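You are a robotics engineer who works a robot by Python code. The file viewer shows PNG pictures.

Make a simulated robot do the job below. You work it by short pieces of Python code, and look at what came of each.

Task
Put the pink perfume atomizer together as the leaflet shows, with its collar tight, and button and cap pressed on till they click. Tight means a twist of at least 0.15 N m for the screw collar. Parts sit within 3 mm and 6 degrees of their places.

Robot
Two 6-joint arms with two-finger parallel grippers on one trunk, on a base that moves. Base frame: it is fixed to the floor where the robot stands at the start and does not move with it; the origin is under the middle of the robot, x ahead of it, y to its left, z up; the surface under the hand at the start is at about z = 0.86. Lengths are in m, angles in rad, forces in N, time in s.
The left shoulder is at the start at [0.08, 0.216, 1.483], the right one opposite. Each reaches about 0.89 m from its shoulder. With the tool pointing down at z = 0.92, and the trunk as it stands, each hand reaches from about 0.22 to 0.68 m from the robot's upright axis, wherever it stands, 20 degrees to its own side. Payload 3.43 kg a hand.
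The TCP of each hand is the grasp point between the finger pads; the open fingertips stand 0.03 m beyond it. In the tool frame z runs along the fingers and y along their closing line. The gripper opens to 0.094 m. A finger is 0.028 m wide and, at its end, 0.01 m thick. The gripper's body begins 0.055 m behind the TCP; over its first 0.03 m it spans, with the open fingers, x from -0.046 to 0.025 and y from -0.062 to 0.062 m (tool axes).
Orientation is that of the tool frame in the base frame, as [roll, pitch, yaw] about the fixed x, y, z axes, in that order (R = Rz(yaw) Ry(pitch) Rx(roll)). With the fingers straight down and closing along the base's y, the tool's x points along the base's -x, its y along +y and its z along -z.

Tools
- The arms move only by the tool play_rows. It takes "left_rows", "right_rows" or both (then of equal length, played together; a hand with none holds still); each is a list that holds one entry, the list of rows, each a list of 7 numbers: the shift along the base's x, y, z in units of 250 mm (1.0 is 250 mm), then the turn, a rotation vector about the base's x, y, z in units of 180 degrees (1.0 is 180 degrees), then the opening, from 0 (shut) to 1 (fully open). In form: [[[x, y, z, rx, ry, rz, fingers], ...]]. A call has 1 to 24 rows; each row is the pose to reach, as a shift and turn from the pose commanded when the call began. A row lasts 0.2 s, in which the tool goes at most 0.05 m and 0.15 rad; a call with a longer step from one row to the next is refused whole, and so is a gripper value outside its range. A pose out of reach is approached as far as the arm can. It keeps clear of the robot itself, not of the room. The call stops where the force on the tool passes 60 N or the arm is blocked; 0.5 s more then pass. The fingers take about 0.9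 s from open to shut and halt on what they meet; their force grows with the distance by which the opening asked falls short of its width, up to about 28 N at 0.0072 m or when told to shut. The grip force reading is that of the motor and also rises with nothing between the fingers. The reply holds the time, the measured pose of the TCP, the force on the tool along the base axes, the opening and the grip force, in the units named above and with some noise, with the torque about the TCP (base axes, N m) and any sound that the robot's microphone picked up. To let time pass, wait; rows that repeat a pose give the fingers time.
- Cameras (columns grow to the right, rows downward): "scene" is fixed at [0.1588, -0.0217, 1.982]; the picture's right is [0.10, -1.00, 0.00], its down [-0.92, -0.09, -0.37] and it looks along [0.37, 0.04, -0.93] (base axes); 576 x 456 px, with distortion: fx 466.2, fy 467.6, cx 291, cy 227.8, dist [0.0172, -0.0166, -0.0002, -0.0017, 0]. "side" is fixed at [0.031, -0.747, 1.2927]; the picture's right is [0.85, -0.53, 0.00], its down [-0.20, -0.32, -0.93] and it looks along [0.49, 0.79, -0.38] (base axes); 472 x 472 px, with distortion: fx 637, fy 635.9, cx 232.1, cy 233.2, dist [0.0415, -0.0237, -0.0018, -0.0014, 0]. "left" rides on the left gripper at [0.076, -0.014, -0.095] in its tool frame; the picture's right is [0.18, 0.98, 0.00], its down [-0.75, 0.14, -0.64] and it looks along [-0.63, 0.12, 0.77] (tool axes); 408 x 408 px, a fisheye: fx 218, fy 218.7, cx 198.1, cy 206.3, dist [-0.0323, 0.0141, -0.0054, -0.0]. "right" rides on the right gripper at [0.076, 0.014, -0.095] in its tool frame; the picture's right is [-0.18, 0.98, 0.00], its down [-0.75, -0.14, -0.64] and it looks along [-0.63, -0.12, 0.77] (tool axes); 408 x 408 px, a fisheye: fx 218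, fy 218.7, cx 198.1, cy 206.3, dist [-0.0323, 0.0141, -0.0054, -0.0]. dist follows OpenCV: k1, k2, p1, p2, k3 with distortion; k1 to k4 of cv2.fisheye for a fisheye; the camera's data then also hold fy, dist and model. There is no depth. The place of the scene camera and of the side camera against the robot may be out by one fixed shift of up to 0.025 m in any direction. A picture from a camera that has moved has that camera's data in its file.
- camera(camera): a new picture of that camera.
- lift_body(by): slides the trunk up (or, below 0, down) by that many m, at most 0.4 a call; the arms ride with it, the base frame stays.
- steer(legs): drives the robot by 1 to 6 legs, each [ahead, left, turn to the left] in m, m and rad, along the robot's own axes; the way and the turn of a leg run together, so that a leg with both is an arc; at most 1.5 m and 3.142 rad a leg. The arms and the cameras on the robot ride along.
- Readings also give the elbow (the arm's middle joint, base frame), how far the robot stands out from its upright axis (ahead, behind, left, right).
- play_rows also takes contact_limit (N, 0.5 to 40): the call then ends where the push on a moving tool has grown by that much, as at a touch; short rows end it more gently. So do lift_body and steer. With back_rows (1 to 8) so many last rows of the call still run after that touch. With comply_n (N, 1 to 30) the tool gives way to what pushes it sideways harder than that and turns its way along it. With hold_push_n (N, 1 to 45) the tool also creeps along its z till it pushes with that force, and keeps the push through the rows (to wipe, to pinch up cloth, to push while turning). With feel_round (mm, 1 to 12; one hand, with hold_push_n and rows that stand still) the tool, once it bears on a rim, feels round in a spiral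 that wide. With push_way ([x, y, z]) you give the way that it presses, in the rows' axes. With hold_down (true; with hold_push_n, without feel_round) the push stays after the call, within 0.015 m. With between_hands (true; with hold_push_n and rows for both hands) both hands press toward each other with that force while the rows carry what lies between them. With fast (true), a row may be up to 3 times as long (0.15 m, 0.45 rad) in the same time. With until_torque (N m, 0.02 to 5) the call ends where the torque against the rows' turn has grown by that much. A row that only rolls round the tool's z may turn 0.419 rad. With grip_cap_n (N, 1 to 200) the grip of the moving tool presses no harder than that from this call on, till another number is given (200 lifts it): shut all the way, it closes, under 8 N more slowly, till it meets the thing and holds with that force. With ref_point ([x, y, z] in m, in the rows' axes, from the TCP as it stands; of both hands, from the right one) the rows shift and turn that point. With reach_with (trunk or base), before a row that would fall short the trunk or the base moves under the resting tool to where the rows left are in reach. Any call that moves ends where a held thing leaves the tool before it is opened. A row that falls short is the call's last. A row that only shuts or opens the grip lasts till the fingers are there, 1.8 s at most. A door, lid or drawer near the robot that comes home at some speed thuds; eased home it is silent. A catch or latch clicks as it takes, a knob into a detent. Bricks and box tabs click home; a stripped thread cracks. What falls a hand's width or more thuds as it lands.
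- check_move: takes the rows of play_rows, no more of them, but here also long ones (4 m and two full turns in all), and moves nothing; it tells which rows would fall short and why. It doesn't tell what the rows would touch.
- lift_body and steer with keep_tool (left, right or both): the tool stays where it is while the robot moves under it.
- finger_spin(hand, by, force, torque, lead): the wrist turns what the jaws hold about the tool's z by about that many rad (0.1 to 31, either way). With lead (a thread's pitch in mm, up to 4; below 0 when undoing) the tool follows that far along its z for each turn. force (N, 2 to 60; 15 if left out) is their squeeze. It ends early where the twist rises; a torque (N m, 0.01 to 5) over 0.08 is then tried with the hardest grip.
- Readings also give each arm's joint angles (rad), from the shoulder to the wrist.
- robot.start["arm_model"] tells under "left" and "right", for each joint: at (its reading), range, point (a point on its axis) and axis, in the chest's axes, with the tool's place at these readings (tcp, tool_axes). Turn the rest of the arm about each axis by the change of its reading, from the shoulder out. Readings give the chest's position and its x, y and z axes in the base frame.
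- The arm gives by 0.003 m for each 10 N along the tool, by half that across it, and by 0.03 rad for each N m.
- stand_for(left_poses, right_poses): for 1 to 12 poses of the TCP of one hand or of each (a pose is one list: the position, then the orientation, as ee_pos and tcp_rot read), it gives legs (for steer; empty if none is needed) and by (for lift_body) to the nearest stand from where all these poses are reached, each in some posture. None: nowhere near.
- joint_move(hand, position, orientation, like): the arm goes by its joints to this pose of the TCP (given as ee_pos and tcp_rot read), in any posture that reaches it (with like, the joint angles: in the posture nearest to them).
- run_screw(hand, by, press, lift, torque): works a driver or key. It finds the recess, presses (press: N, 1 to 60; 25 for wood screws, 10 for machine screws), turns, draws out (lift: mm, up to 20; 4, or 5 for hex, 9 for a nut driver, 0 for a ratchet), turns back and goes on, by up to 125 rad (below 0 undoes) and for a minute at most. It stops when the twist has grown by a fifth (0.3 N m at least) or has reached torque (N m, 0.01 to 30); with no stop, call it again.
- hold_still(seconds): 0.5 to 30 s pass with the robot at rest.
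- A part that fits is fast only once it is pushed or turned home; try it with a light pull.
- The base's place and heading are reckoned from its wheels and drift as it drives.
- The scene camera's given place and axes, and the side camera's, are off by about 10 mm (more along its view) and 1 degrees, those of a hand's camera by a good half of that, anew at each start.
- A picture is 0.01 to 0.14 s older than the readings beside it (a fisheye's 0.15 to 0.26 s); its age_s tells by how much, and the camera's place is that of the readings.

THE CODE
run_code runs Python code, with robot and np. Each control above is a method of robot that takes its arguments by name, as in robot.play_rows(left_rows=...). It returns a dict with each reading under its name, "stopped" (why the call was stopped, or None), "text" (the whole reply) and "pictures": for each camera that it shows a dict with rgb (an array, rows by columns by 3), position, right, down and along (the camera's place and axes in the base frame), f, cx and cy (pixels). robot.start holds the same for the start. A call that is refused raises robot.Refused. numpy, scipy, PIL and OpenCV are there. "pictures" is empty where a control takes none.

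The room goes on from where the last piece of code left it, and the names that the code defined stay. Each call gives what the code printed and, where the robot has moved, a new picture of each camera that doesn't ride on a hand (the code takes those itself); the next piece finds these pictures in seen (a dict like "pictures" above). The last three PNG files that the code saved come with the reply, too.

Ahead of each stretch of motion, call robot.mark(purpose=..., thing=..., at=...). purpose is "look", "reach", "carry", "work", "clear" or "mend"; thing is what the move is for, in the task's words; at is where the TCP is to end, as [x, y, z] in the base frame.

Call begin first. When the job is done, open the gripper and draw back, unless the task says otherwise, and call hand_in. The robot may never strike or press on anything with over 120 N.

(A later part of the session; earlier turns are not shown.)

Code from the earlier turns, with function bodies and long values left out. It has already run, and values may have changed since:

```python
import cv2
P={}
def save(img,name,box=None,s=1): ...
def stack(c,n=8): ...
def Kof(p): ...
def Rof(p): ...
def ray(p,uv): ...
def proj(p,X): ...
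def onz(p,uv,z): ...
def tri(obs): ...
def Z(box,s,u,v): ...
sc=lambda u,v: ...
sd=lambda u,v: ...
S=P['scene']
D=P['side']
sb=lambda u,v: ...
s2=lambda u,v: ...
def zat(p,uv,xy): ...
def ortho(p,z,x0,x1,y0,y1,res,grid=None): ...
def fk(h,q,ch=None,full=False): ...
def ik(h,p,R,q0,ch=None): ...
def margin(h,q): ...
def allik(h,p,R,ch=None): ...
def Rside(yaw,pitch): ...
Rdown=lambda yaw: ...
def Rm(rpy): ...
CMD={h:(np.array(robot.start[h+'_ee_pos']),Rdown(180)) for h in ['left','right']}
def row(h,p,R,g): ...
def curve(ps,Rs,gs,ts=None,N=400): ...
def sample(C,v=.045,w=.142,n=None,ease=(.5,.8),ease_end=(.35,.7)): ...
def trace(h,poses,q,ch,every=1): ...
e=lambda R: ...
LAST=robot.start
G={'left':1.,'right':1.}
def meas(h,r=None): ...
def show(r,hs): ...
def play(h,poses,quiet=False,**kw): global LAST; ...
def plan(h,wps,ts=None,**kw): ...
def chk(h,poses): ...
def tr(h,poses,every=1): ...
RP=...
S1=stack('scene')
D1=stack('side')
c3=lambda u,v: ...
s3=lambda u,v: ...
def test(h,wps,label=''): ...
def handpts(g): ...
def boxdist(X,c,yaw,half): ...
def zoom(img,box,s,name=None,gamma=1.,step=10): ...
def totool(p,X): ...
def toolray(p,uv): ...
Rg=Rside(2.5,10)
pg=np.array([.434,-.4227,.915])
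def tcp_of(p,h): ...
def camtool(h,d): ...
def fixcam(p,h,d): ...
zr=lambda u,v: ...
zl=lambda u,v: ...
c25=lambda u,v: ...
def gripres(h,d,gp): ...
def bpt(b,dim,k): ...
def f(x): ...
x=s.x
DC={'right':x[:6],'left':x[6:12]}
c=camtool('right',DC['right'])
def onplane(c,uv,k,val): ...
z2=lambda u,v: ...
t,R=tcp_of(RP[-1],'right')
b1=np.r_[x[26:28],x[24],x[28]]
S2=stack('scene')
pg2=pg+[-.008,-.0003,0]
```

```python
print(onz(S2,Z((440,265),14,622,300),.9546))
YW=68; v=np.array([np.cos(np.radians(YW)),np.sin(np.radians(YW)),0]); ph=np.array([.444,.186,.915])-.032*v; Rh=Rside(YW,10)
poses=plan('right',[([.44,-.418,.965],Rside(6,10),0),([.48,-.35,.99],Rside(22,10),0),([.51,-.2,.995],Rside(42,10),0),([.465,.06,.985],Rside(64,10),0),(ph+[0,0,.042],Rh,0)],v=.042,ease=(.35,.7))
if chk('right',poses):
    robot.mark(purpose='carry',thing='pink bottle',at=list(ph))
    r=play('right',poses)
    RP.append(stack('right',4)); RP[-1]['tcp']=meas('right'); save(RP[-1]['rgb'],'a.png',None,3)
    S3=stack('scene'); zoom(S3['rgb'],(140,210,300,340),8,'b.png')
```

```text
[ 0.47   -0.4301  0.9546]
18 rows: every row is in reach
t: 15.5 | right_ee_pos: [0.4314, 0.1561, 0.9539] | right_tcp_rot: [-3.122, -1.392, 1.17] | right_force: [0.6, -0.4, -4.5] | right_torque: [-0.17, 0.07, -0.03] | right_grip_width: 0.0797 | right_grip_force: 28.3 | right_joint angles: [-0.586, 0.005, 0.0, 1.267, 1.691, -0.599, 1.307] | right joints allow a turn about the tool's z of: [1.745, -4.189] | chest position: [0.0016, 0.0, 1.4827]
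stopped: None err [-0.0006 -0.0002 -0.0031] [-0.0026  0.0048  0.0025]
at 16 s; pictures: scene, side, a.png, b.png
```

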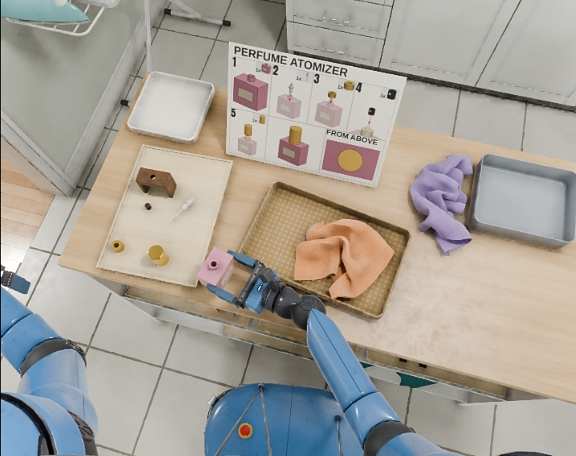

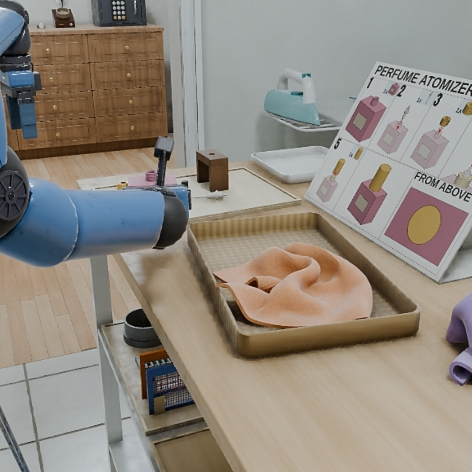

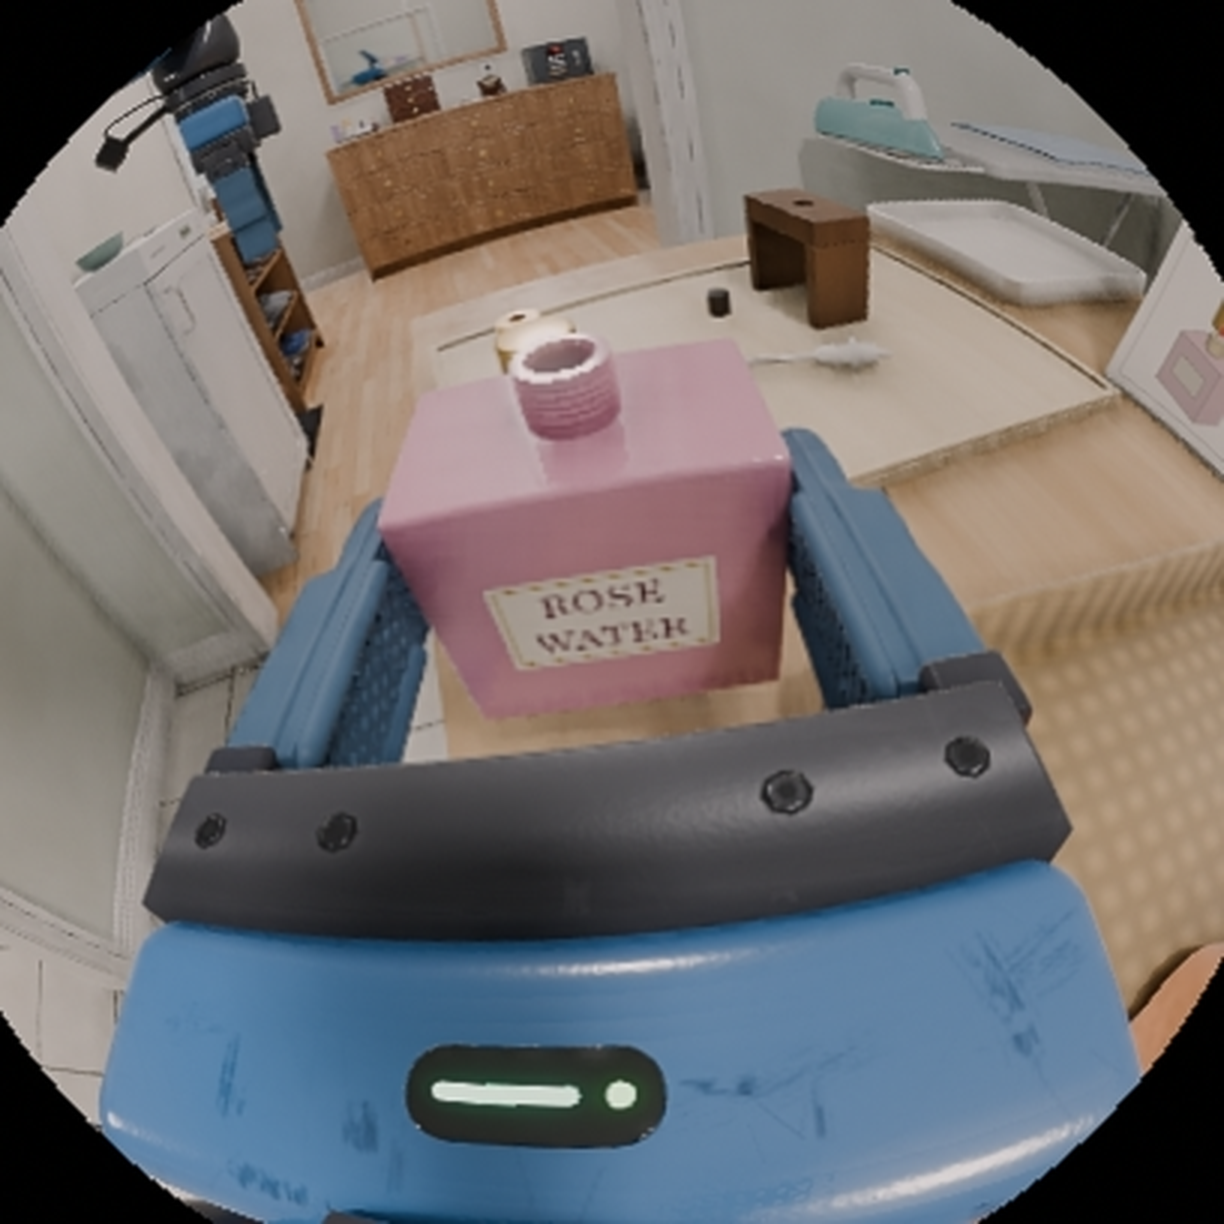

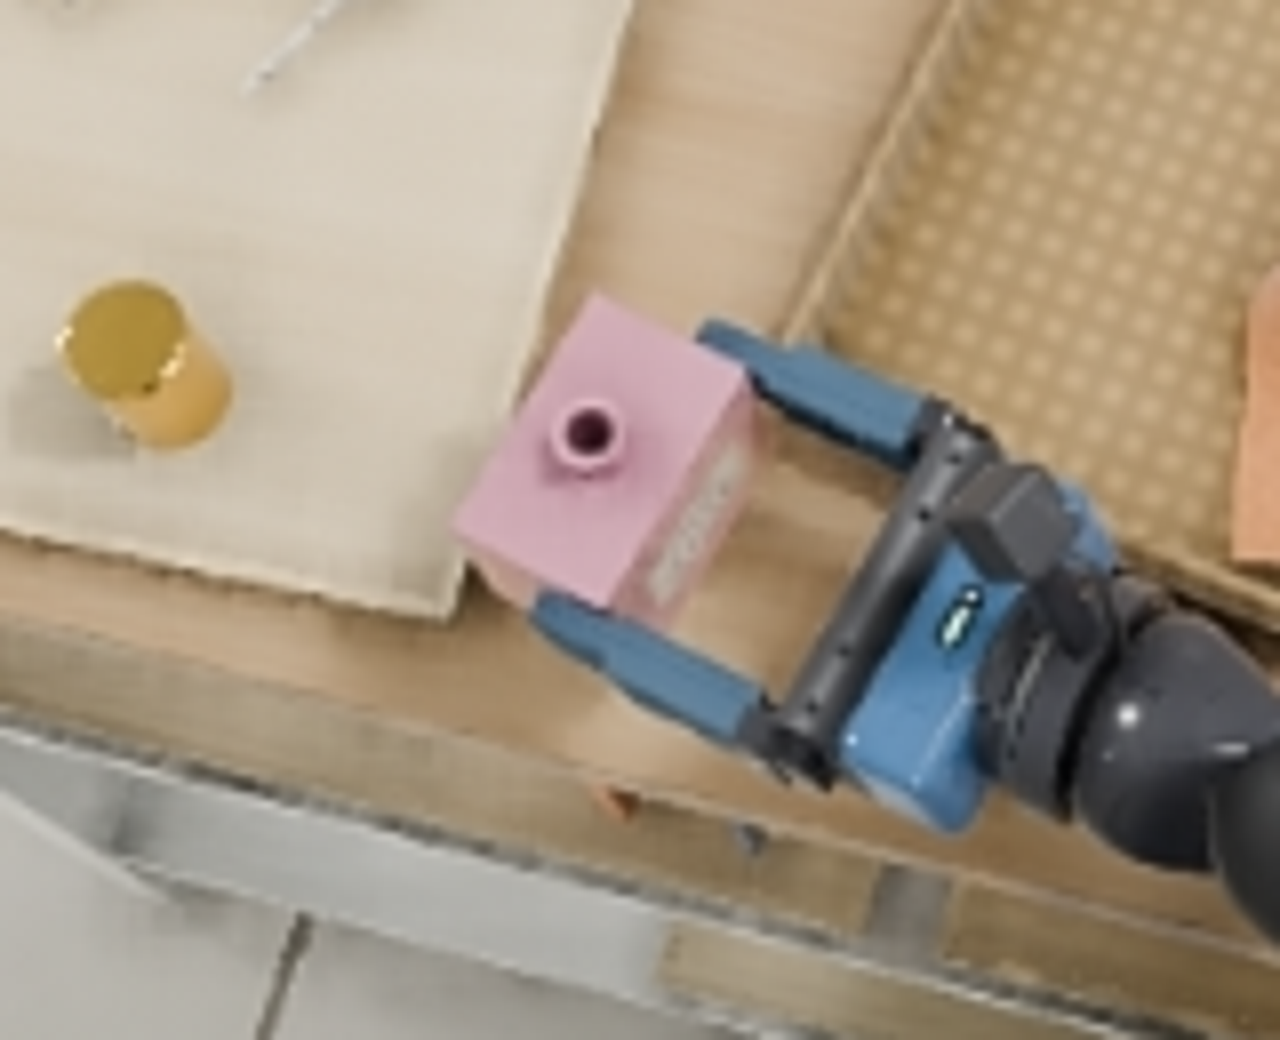

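```python
s8=lambda u,v:Z((140,210),8,u,v)
top=np.array([onz(S3,s8(*u),.9393+.039) for u in [(597,290),(748,372),(610,608),(453,527)]]); print(top,top.mean(0))
im=zoom(S1['rgb'],(140,210,300,340),8).copy()
def draw(im,p,X,box,s,col=(0,255,0),closed=True):
    uv=(proj(p,X)-np.array(box[:2])+.5)*s-.5
    cv2.polylines(im,[(uv*16).round().astype(np.int32)],closed,col,1,cv2.LINE_AA,4)
f_=top.copy(); f_[:,2]=.867; draw(im,S1,f_,(140,210),8)
off=top.mean(0)-[.4434,.186,.9393+.039-.005]
t,R=ph,Rh
for sg in(-1,1):
    F=np.array([[-.014,sg*.04,.03],[-.014,sg*.05,.03],[-.014,sg*.055,0],[-.014,sg*.056,-.055],[-.014,sg*.04,-.055]])
    W=t+F@R.T+off; draw(im,S1,W,(140,210),8,(0,0,255)); print(W[:,2])
W=t+np.array([[-.046,a,b] for a,b in[(-.02,-.06),(.02,-.06),(.02,-.1),(-.02,-.1)]])@R.T+off; draw(im,S1,W,(140,210),8,(255,0,0))
W=t+np.array([[-.026,a,b] for a,b in[(-.055,-.055),(.055,-.055),(.055,-.1),(-.055,-.1)]])@R.T+off; draw(im,S1,W,(140,210),8,(255,0,255)); print(W[:,2])
save(im,'a.png')
print(tri([(S,Z((225,170),7,93,610)),(D,Z((175,200),5,68,135)))]),tri([(S,Z((225,170),7,365,86)),(D,Z((175,200),5,700,61)))]))
```

```text
Traceback (most recent call last):
  File "code22", line 17
    print(tri([(S,Z((225,170),7,93,610)),(D,Z((175,200),5,68,135)))]),tri([(S,Z((225,170),7,365,86)),(D,Z((175,200),5,700,61)))]))
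                                                                  ^
SyntaxError: closing parenthesis ')' does not match opening parenthesis '['
at 16 s; pictures: none, as the robot has not moved
```

```python
s8=lambda u,v:Z((140,210),8,u,v)
top=np.array([onz(S3,s8(*u),.9393+.039) for u in [(597,290),(748,372),(610,608),(453,527)]]); print(top,top.mean(0))
im=zoom(S1['rgb'],(140,210,300,340),8).copy()
def draw(im,p,X,box,s,col=(0,255,0),closed=True):
    uv=(proj(p,X)-np.array(box[:2])+.5)*s-.5
    cv2.polylines(im,[(uv*16).round().astype(np.int32)],closed,col,1,cv2.LINE_AA,4)
f_=top.copy(); f_[:,2]=.867; draw(im,S1,f_,(140,210),8)
off=top.mean(0)-[.4434,.186,.9393+.039-.005]
t,R=ph,Rh
for sg in(-1,1):
    F=np.array([[-.014,sg*.04,.03],[-.014,sg*.05,.03],[-.014,sg*.055,0],[-.014,sg*.056,-.055],[-.014,sg*.04,-.055]])
    W=t+F@R.T+off; draw(im,S1,W,(140,210),8,(0,0,255)); print(W[:,2])
W=t+np.array([[-.046,a,b] for a,b in[(-.02,-.06),(.02,-.06),(.02,-.1),(-.02,-.1)]])@R.T+off; draw(im,S1,W,(140,210),8,(255,0,0))
W=t+np.array([[-.026,a,b] for a,b in[(-.055,-.055),(.055,-.055),(.055,-.1),(-.055,-.1)]])@R.T+off; draw(im,S1,W,(140,210),8,(255,0,255)); print(W[:,2])
save(im,'a.png')
print(tri([(S,Z((225,170),7,93,610)),(D,Z((175,200),5,68,135))]))
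print(tri([(S,Z((225,170),7,365,86)),(D,Z((175,200),5,700,61))]))
```

```text
[[0.4989 0.1869 0.9783]
 [0.4787 0.1406 0.9783]
 [0.4074 0.1688 0.9783]
 [0.4261 0.2158 0.9783]] [0.4528 0.178  0.9783]
[0.901  0.901  0.9062 0.9158 0.9158]
[0.901  0.901  0.9062 0.9158 0.9158]
[0.9039 0.9039 0.9118 0.9118]
(array([0.499 , 0.1431, 0.8988]), array([0.0046, 0.0046]))
(array([0.7086, 0.0694, 0.9076]), array([0.0027, 0.0027]))
at 16 s; pictures: a.png
```

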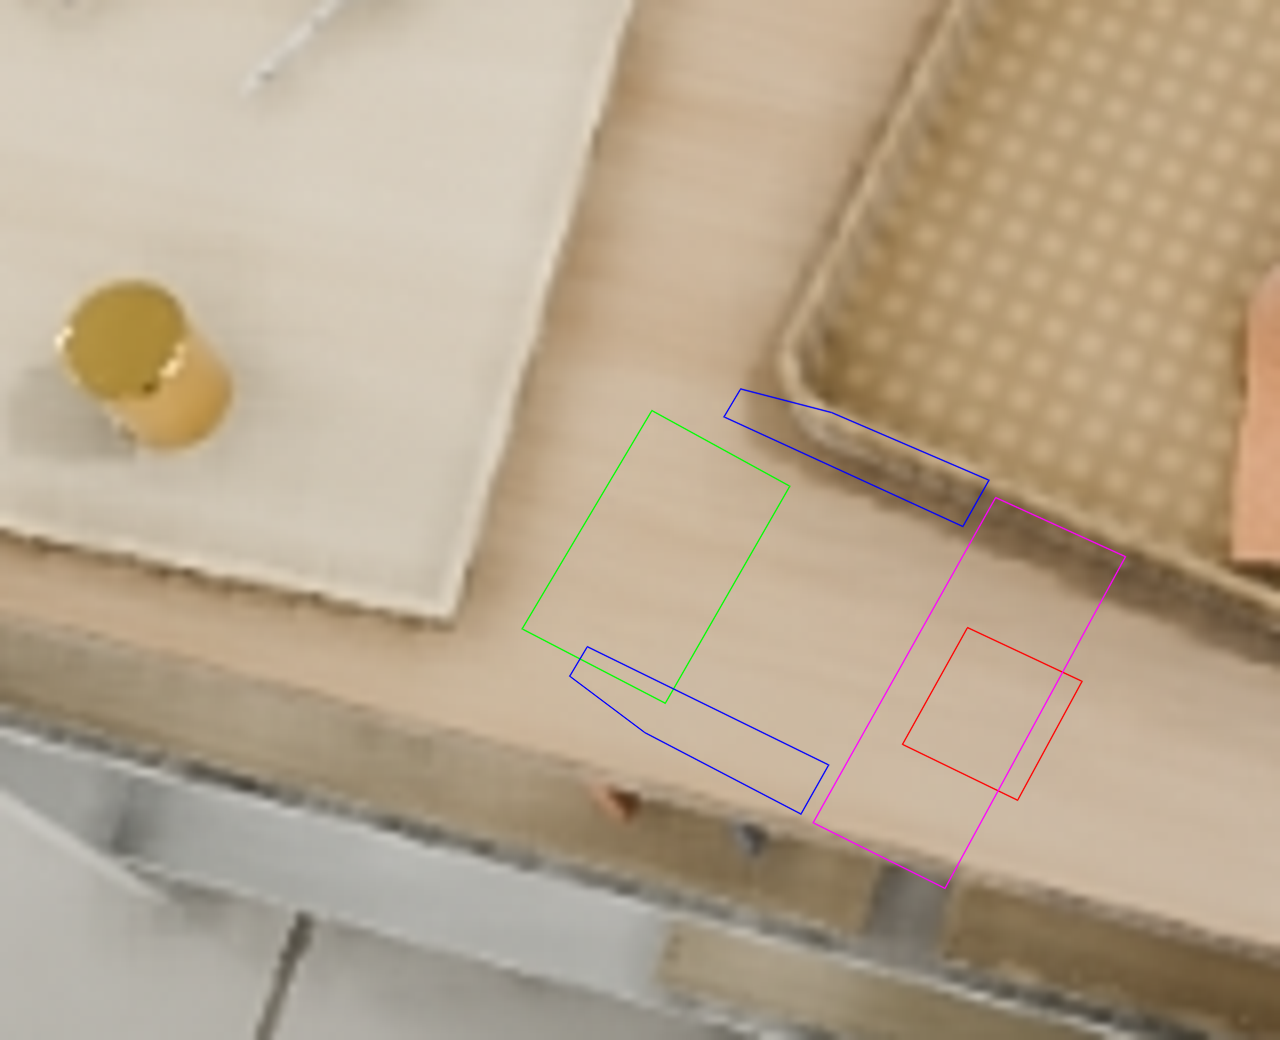

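```python
ph=ph+[-.006,.006,0]
r=play('right',[(ph+[.002,-.002,.03],Rh,0),(ph+[0,0,.016],Rh,0),(ph+[0,0,.008],Rh,0),(ph+[0,0,.004],Rh,0),(ph+[0,0,.002],Rh,0),(ph+[0,0,0],Rh,0)],contact_limit=9)
RP.append(stack('right',6)); RP[-1]['tcp']=meas('right'); save(RP[-1]['rgb'],'a.png',None,3)
print(tcp_of(RP[-1],'right'))
a=zoom(RP[-2]['rgb'],(220,55,320,135),10); b=zoom(RP[-1]['rgb'],(220,30,320,110),10)
save(np.vstack([a,b]),'b.png')
```

```text
t: 18.0 | right_ee_pos: [0.4265, 0.1609, 0.9144] | right_tcp_rot: [3.137, -1.397, 1.192] | right_force: [0.4, 0.5, -2.6] | right_torque: [-0.09, -0.02, -0.02] | right_grip_width: 0.0797 | right_grip_force: 27.9 | right_joint angles: [-0.611, 0.07, 0.0, 1.044, 1.943, -0.616, 1.012] | right joints allow a turn about the tool's z of: [1.92, -4.014] | chest position: [0.0016, 0.0, 1.4827]
stopped: None err [ 0.0005 -0.0014 -0.0006] [ 0.0004 -0.001   0.0007]
(array([0.4276, 0.1613, 0.9142]), array([[ 0.0633,  0.9276,  0.3681],
       [ 0.1586, -0.3735,  0.9139],
       [ 0.9853,  0.0005, -0.1708]]))
at 18 s; pictures: scene, side, a.png, b.png
```

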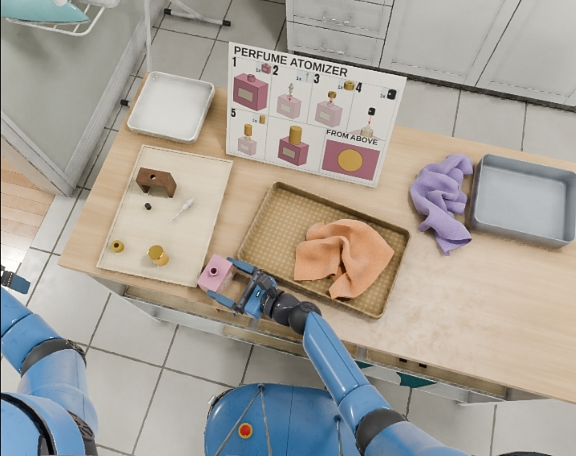

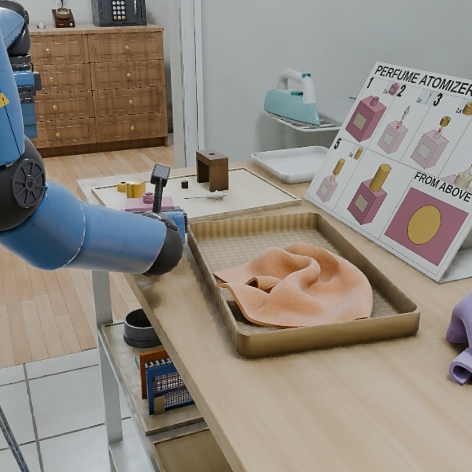

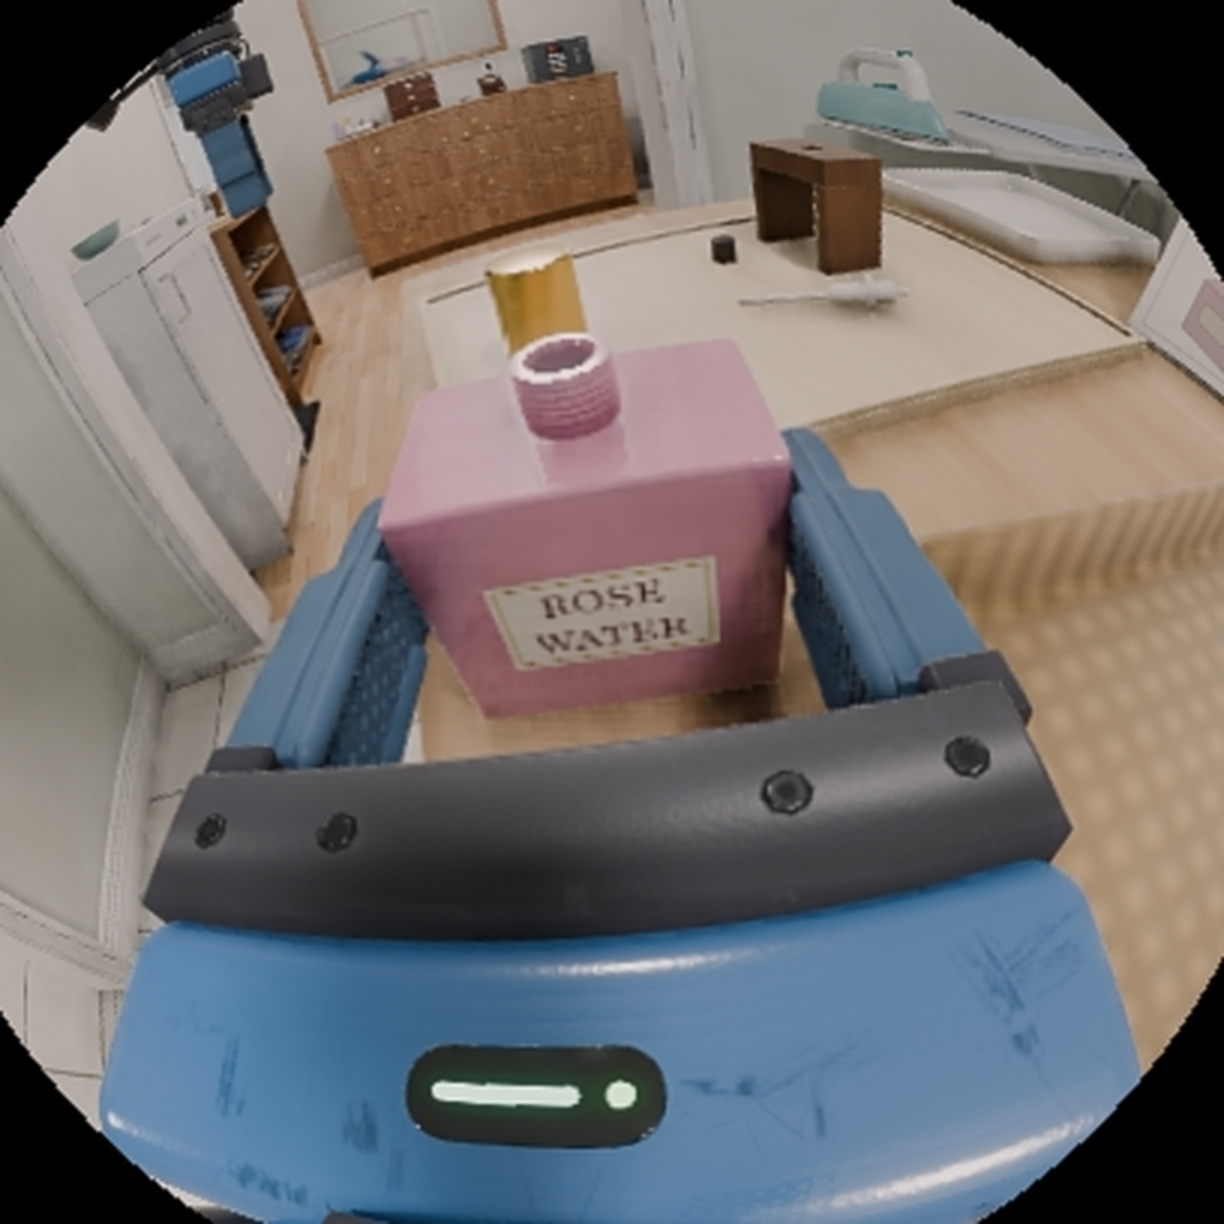

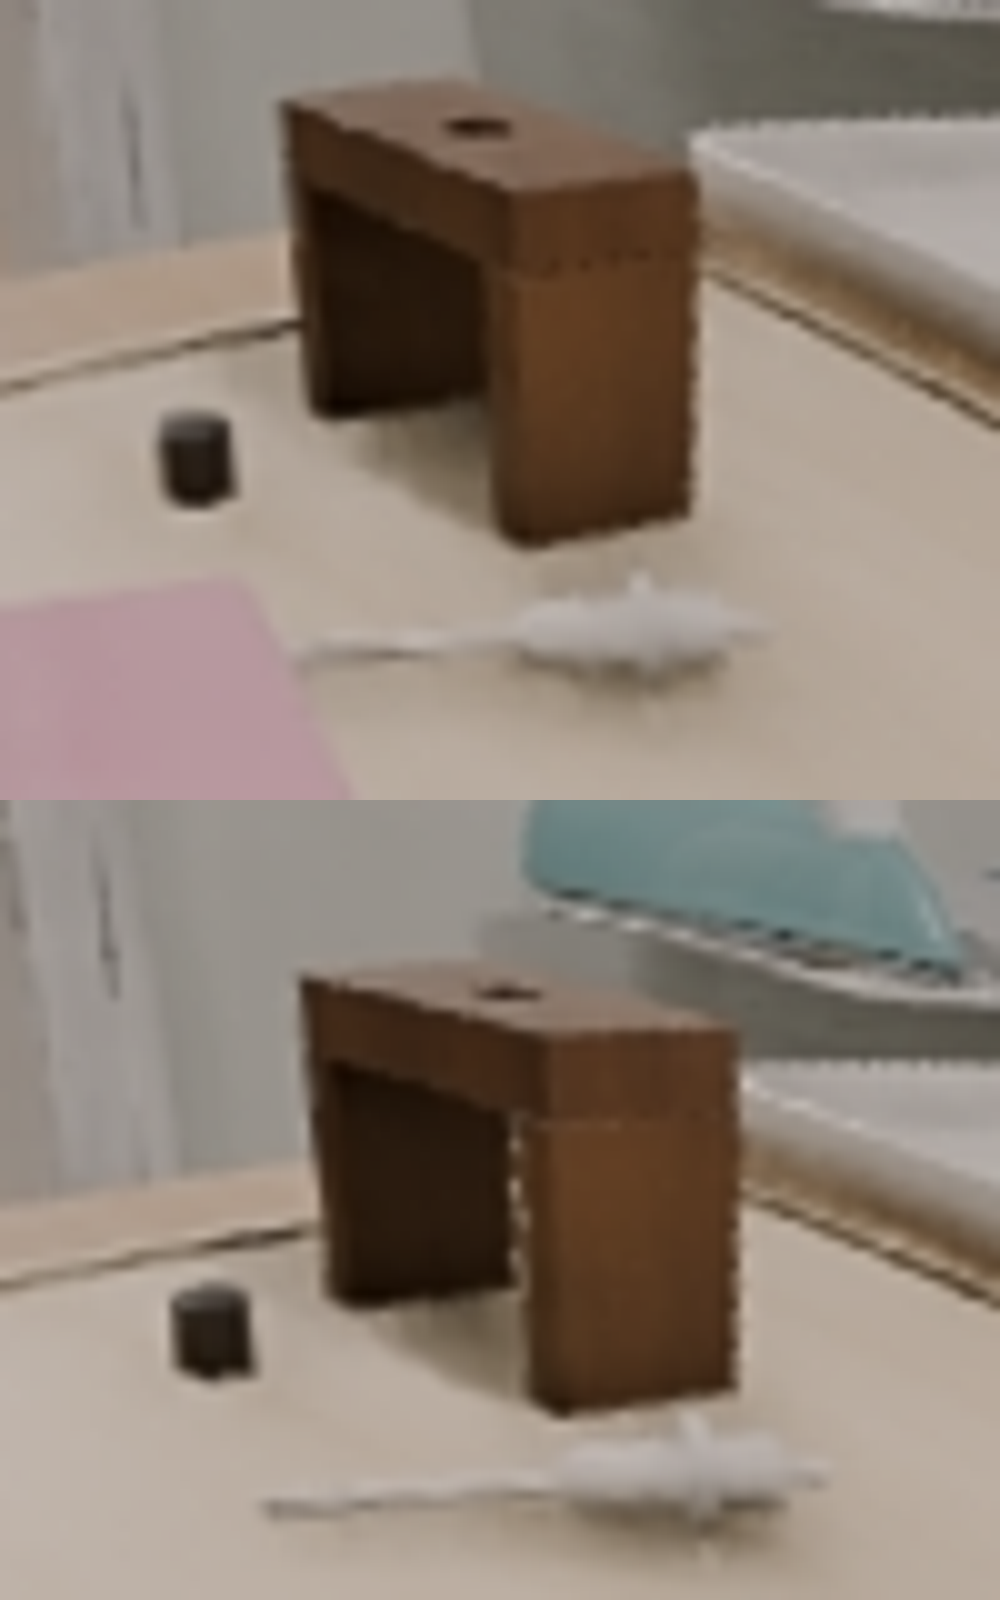

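```python
CMD['left']=(tcp_of(P['left'],'left')[0],Rdown(180)); print(CMD['left'][0])
LP=[P['left']]
def snapL(n=6):
    p=stack('left',n); p['tcp']=meas('left'); p['g']=LAST['left_grip_width']; LP.append(p); return p
def snapR(n=6):
    p=stack('right',n); p['tcp']=meas('right'); p['ltcp']=meas('left'); RP.append(p); return p
Rpu=Rside(-37,83)
poses=plan('left',[([.48,.46,.995],Rdown(255),.7),([.57,.335,.98],Rside(-55,86),.42),([.641,.29,.94],Rpu,.42)])
STAND=(np.array([.666,.383,.905]),-6,[.02,.038,.037])
print(np.array([boxdist(p+handpts(g)@R.T,*STAND) for p,R,g in poses]))
tr('left',poses,3)
if chk('left',poses):
    robot.mark(purpose='reach',thing='pump',at=[.641,.29,.902])
    k=10
    r=robot.play_rows(left_rows=[[row('left',*x) for x in poses[:k]]],right_rows=[[[0,0,-.0012/.25,0,0,0,0]]*k]); LAST=r; show(r,['left','right'])
    CMD['left']=poses[k-1][:2]; G['left']=poses[k-1][2]; CMD['right']=(CMD['right'][0]-[0,0,.0012],Rh)
    save(snapL()['rgb'],'a.png',None,3); snapR()
    r=play('left',poses[k:])
    save(snapL()['rgb'],'b.png',None,3); save(snapR()['rgb'],'c.png',None,3)
```

```text
[0.3533 0.6507 1.0001]
[0.318  0.297  0.272  0.2486 0.2265 0.206  0.1868 0.1689 0.1525 0.1373 0.1223 0.1079 0.0937 0.0799 0.0656 0.0505 0.0347 0.0231 0.02   0.0209]
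0 [0.36 0.64 1.  ] low 0.97 [ 0.99  0.45  0.    1.34 -0.   -1.79 -0.92] m 0.22 e 0.0
3 [0.398 0.582 0.999] low 0.969 [ 0.86  0.38  0.    1.45 -0.   -1.83 -0.41] m 0.18 e 0.0
6 [0.437 0.522 0.998] low 0.968 [ 0.71  0.34  0.    1.51 -0.   -1.84  0.15] m 0.16 e 0.0
9 [0.476 0.465 0.995] low 0.965 [ 0.56  0.33  0.    1.51 -0.   -1.84  0.7 ] m 0.17 e 0.0
12 [0.516 0.404 0.991] low 0.96 [ 0.42  0.34  0.    1.47  0.03 -1.82  1.26] m 0.19 e 0.0
15 [0.558 0.347 0.983] low 0.952 [ 0.29  0.39  0.    1.38  0.06 -1.75  1.8 ] m 0.26 e 0.0
18 [0.629 0.296 0.948] low 0.916 [ 0.18  0.55  0.    1.    0.09 -1.48  2.27] m 0.53 e 0.0
19 [0.641 0.29  0.94 ] low 0.909 [ 0.16  0.59  0.    0.91  0.09 -1.42  2.32] m 0.59 e 0.0
20 rows: every row is in reach
t: 20.4 | left_ee_pos: [0.4775, 0.4637, 0.9947] | left_tcp_rot: [3.136, 0.001, -1.87] | left_force: [-0.2, -0.2, 1.5] | left_torque: [-0.02, 0.02, -0.02] | left_grip_width: 0.067 | left_grip_force: 0.1 | left_joint angles: [0.553, 0.332, 0.0, 1.504, -0.007, -1.838, 0.717] | right_ee_pos: [0.4265, 0.1611, 0.9143] | right_tcp_rot: [3.138, -1.401, 1.193] | right_force: [0.0, 0.3, 2.7] | right_torque: [-0.12, -0.03, -0.13] | right_grip_width: 0.0797 | right_grip_force: 28.3 | right_joint angles: [-0.611, 0.073, 0.0, 1.038, 1.95, -0.62, 1.005] | left joints allow a turn about the tool's z of: [3.665, -2.269] | right joints allow a turn about the tool's z of: [1.92, -4.014] | chest position: [0.0012, -0.0005, 1.4827]
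t: 22.7 | left_ee_pos: [0.6409, 0.2899, 0.9411] | left_tcp_rot: [3.141, -0.118, -0.644] | left_force: [0.3, 0.1, -0.3] | left_torque: [0.0, 0.01, 0.02] | left_grip_width: 0.0392 | left_grip_force: 0.0 | left_joint angles: [0.162, 0.6, 0.0, 0.899, 0.087, -1.417, 2.323] | left joints allow a turn about the tool's z of: [5.236, -0.698] | chest position: [0.0013, -0.0003, 1.4827]
stopped: None err [-0.0001 -0.0001  0.0011] [0.002  0.0037 0.0017]
at 23 s; pictures: scene, side, a.png, b.png, c.png
```

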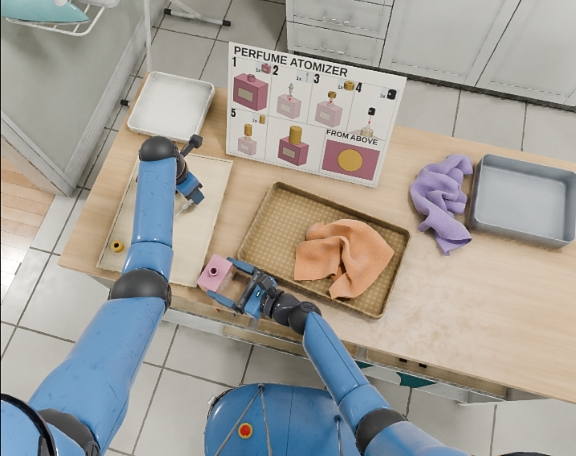

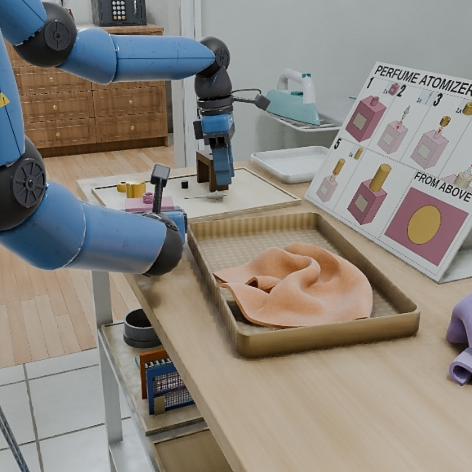

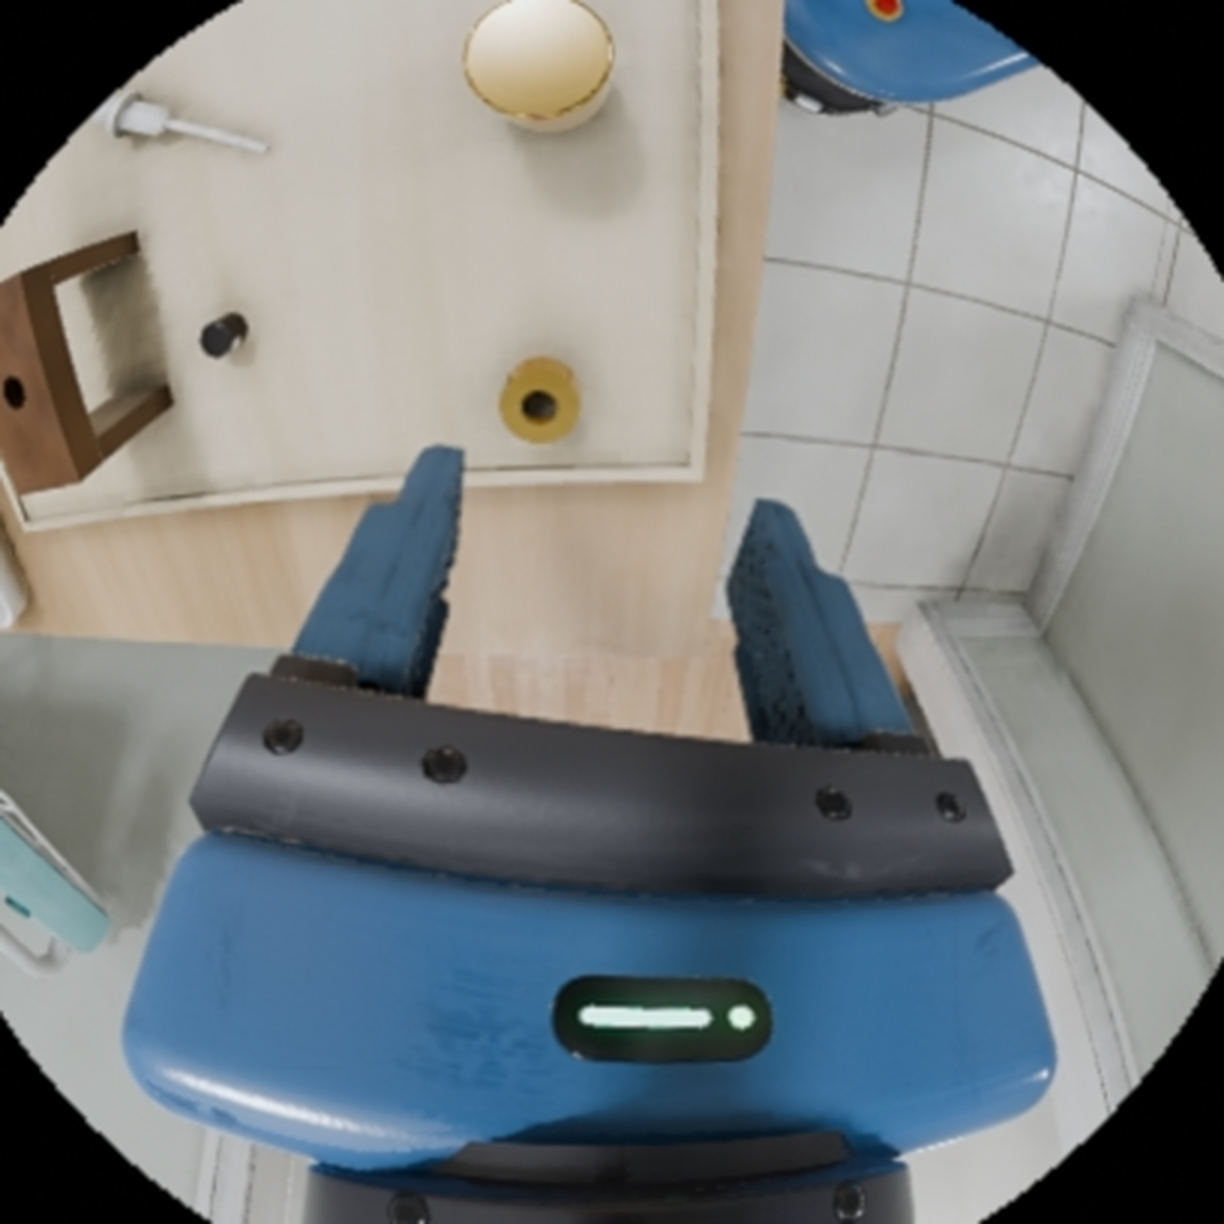

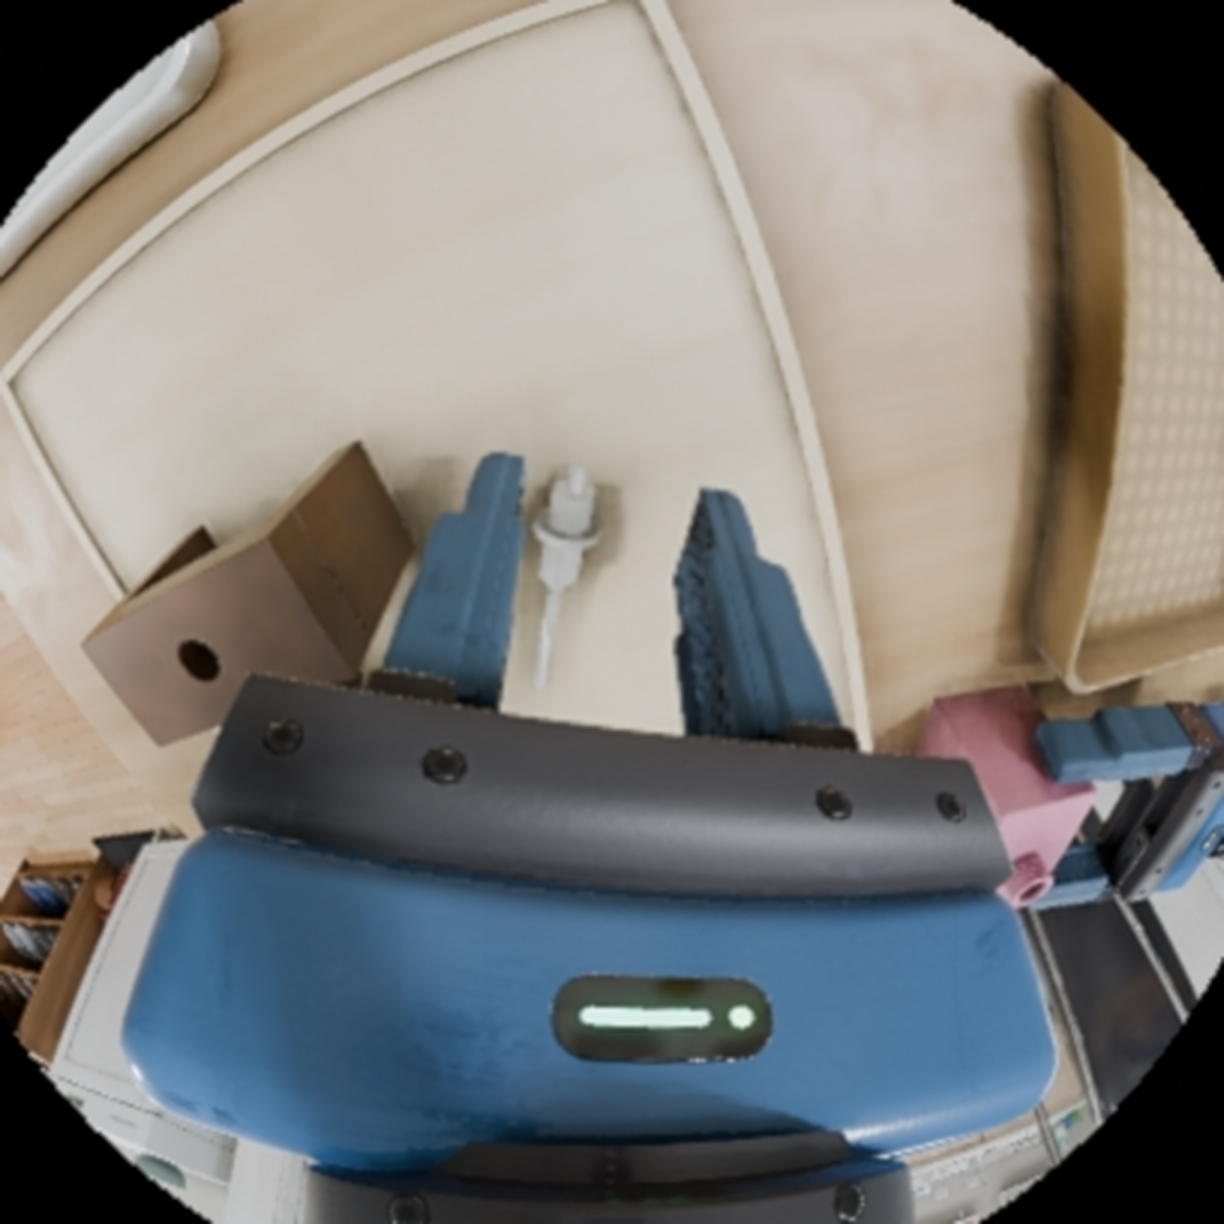

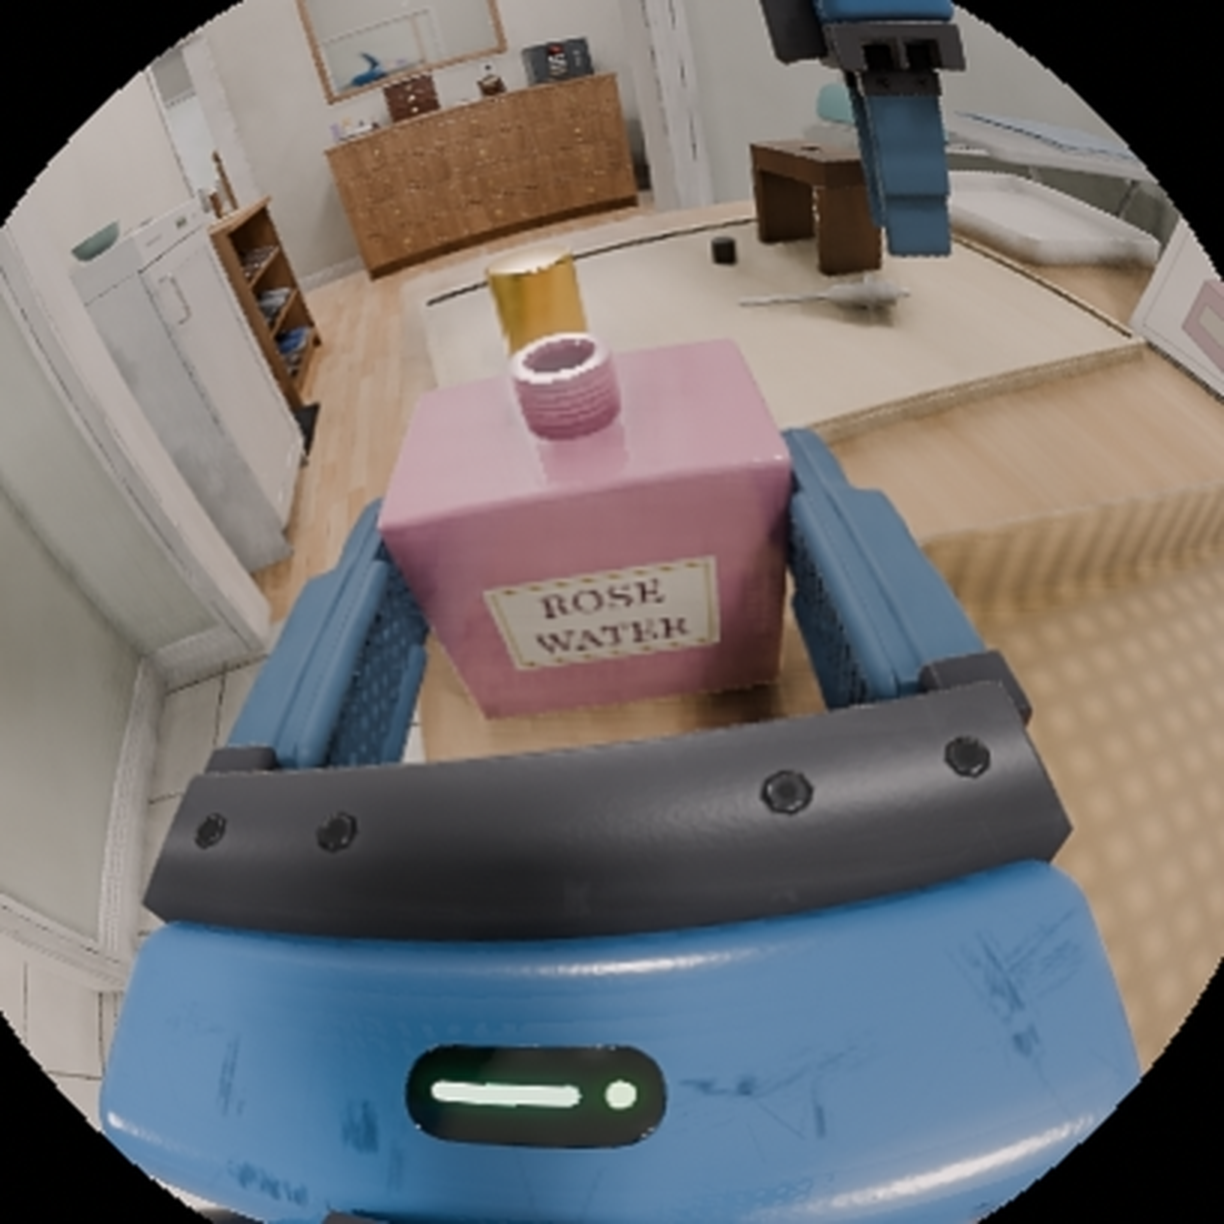

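```python
def stretch(im,lo=1,hi=99.5):
    a,b=np.percentile(im,[lo,hi]); return np.clip((im-a)/(b-a)*255,0,255).astype(np.uint8)
zoom(LP[1]['rgb'],(0,0,240,185),6,'a.png',.8)
zoom(LP[2]['rgb'],(20,135,260,255),6,'b.png',.9)
a=zoom(LP[2]['rgb'],(295,220,385,310),7); b=zoom(RP[8]['rgb'],(235,35,325,125),7)
c=stretch(zoom(LP[2]['rgb'],(165,150,210,195),14)); d=zoom(LP[1]['rgb'],(60,97,90,127),21,gamma=.7)
save(np.vstack([np.hstack([a,b]),np.hstack([c,d])]),'c.png')
```

```text
at 23 s; pictures: a.png, b.png, c.png
```

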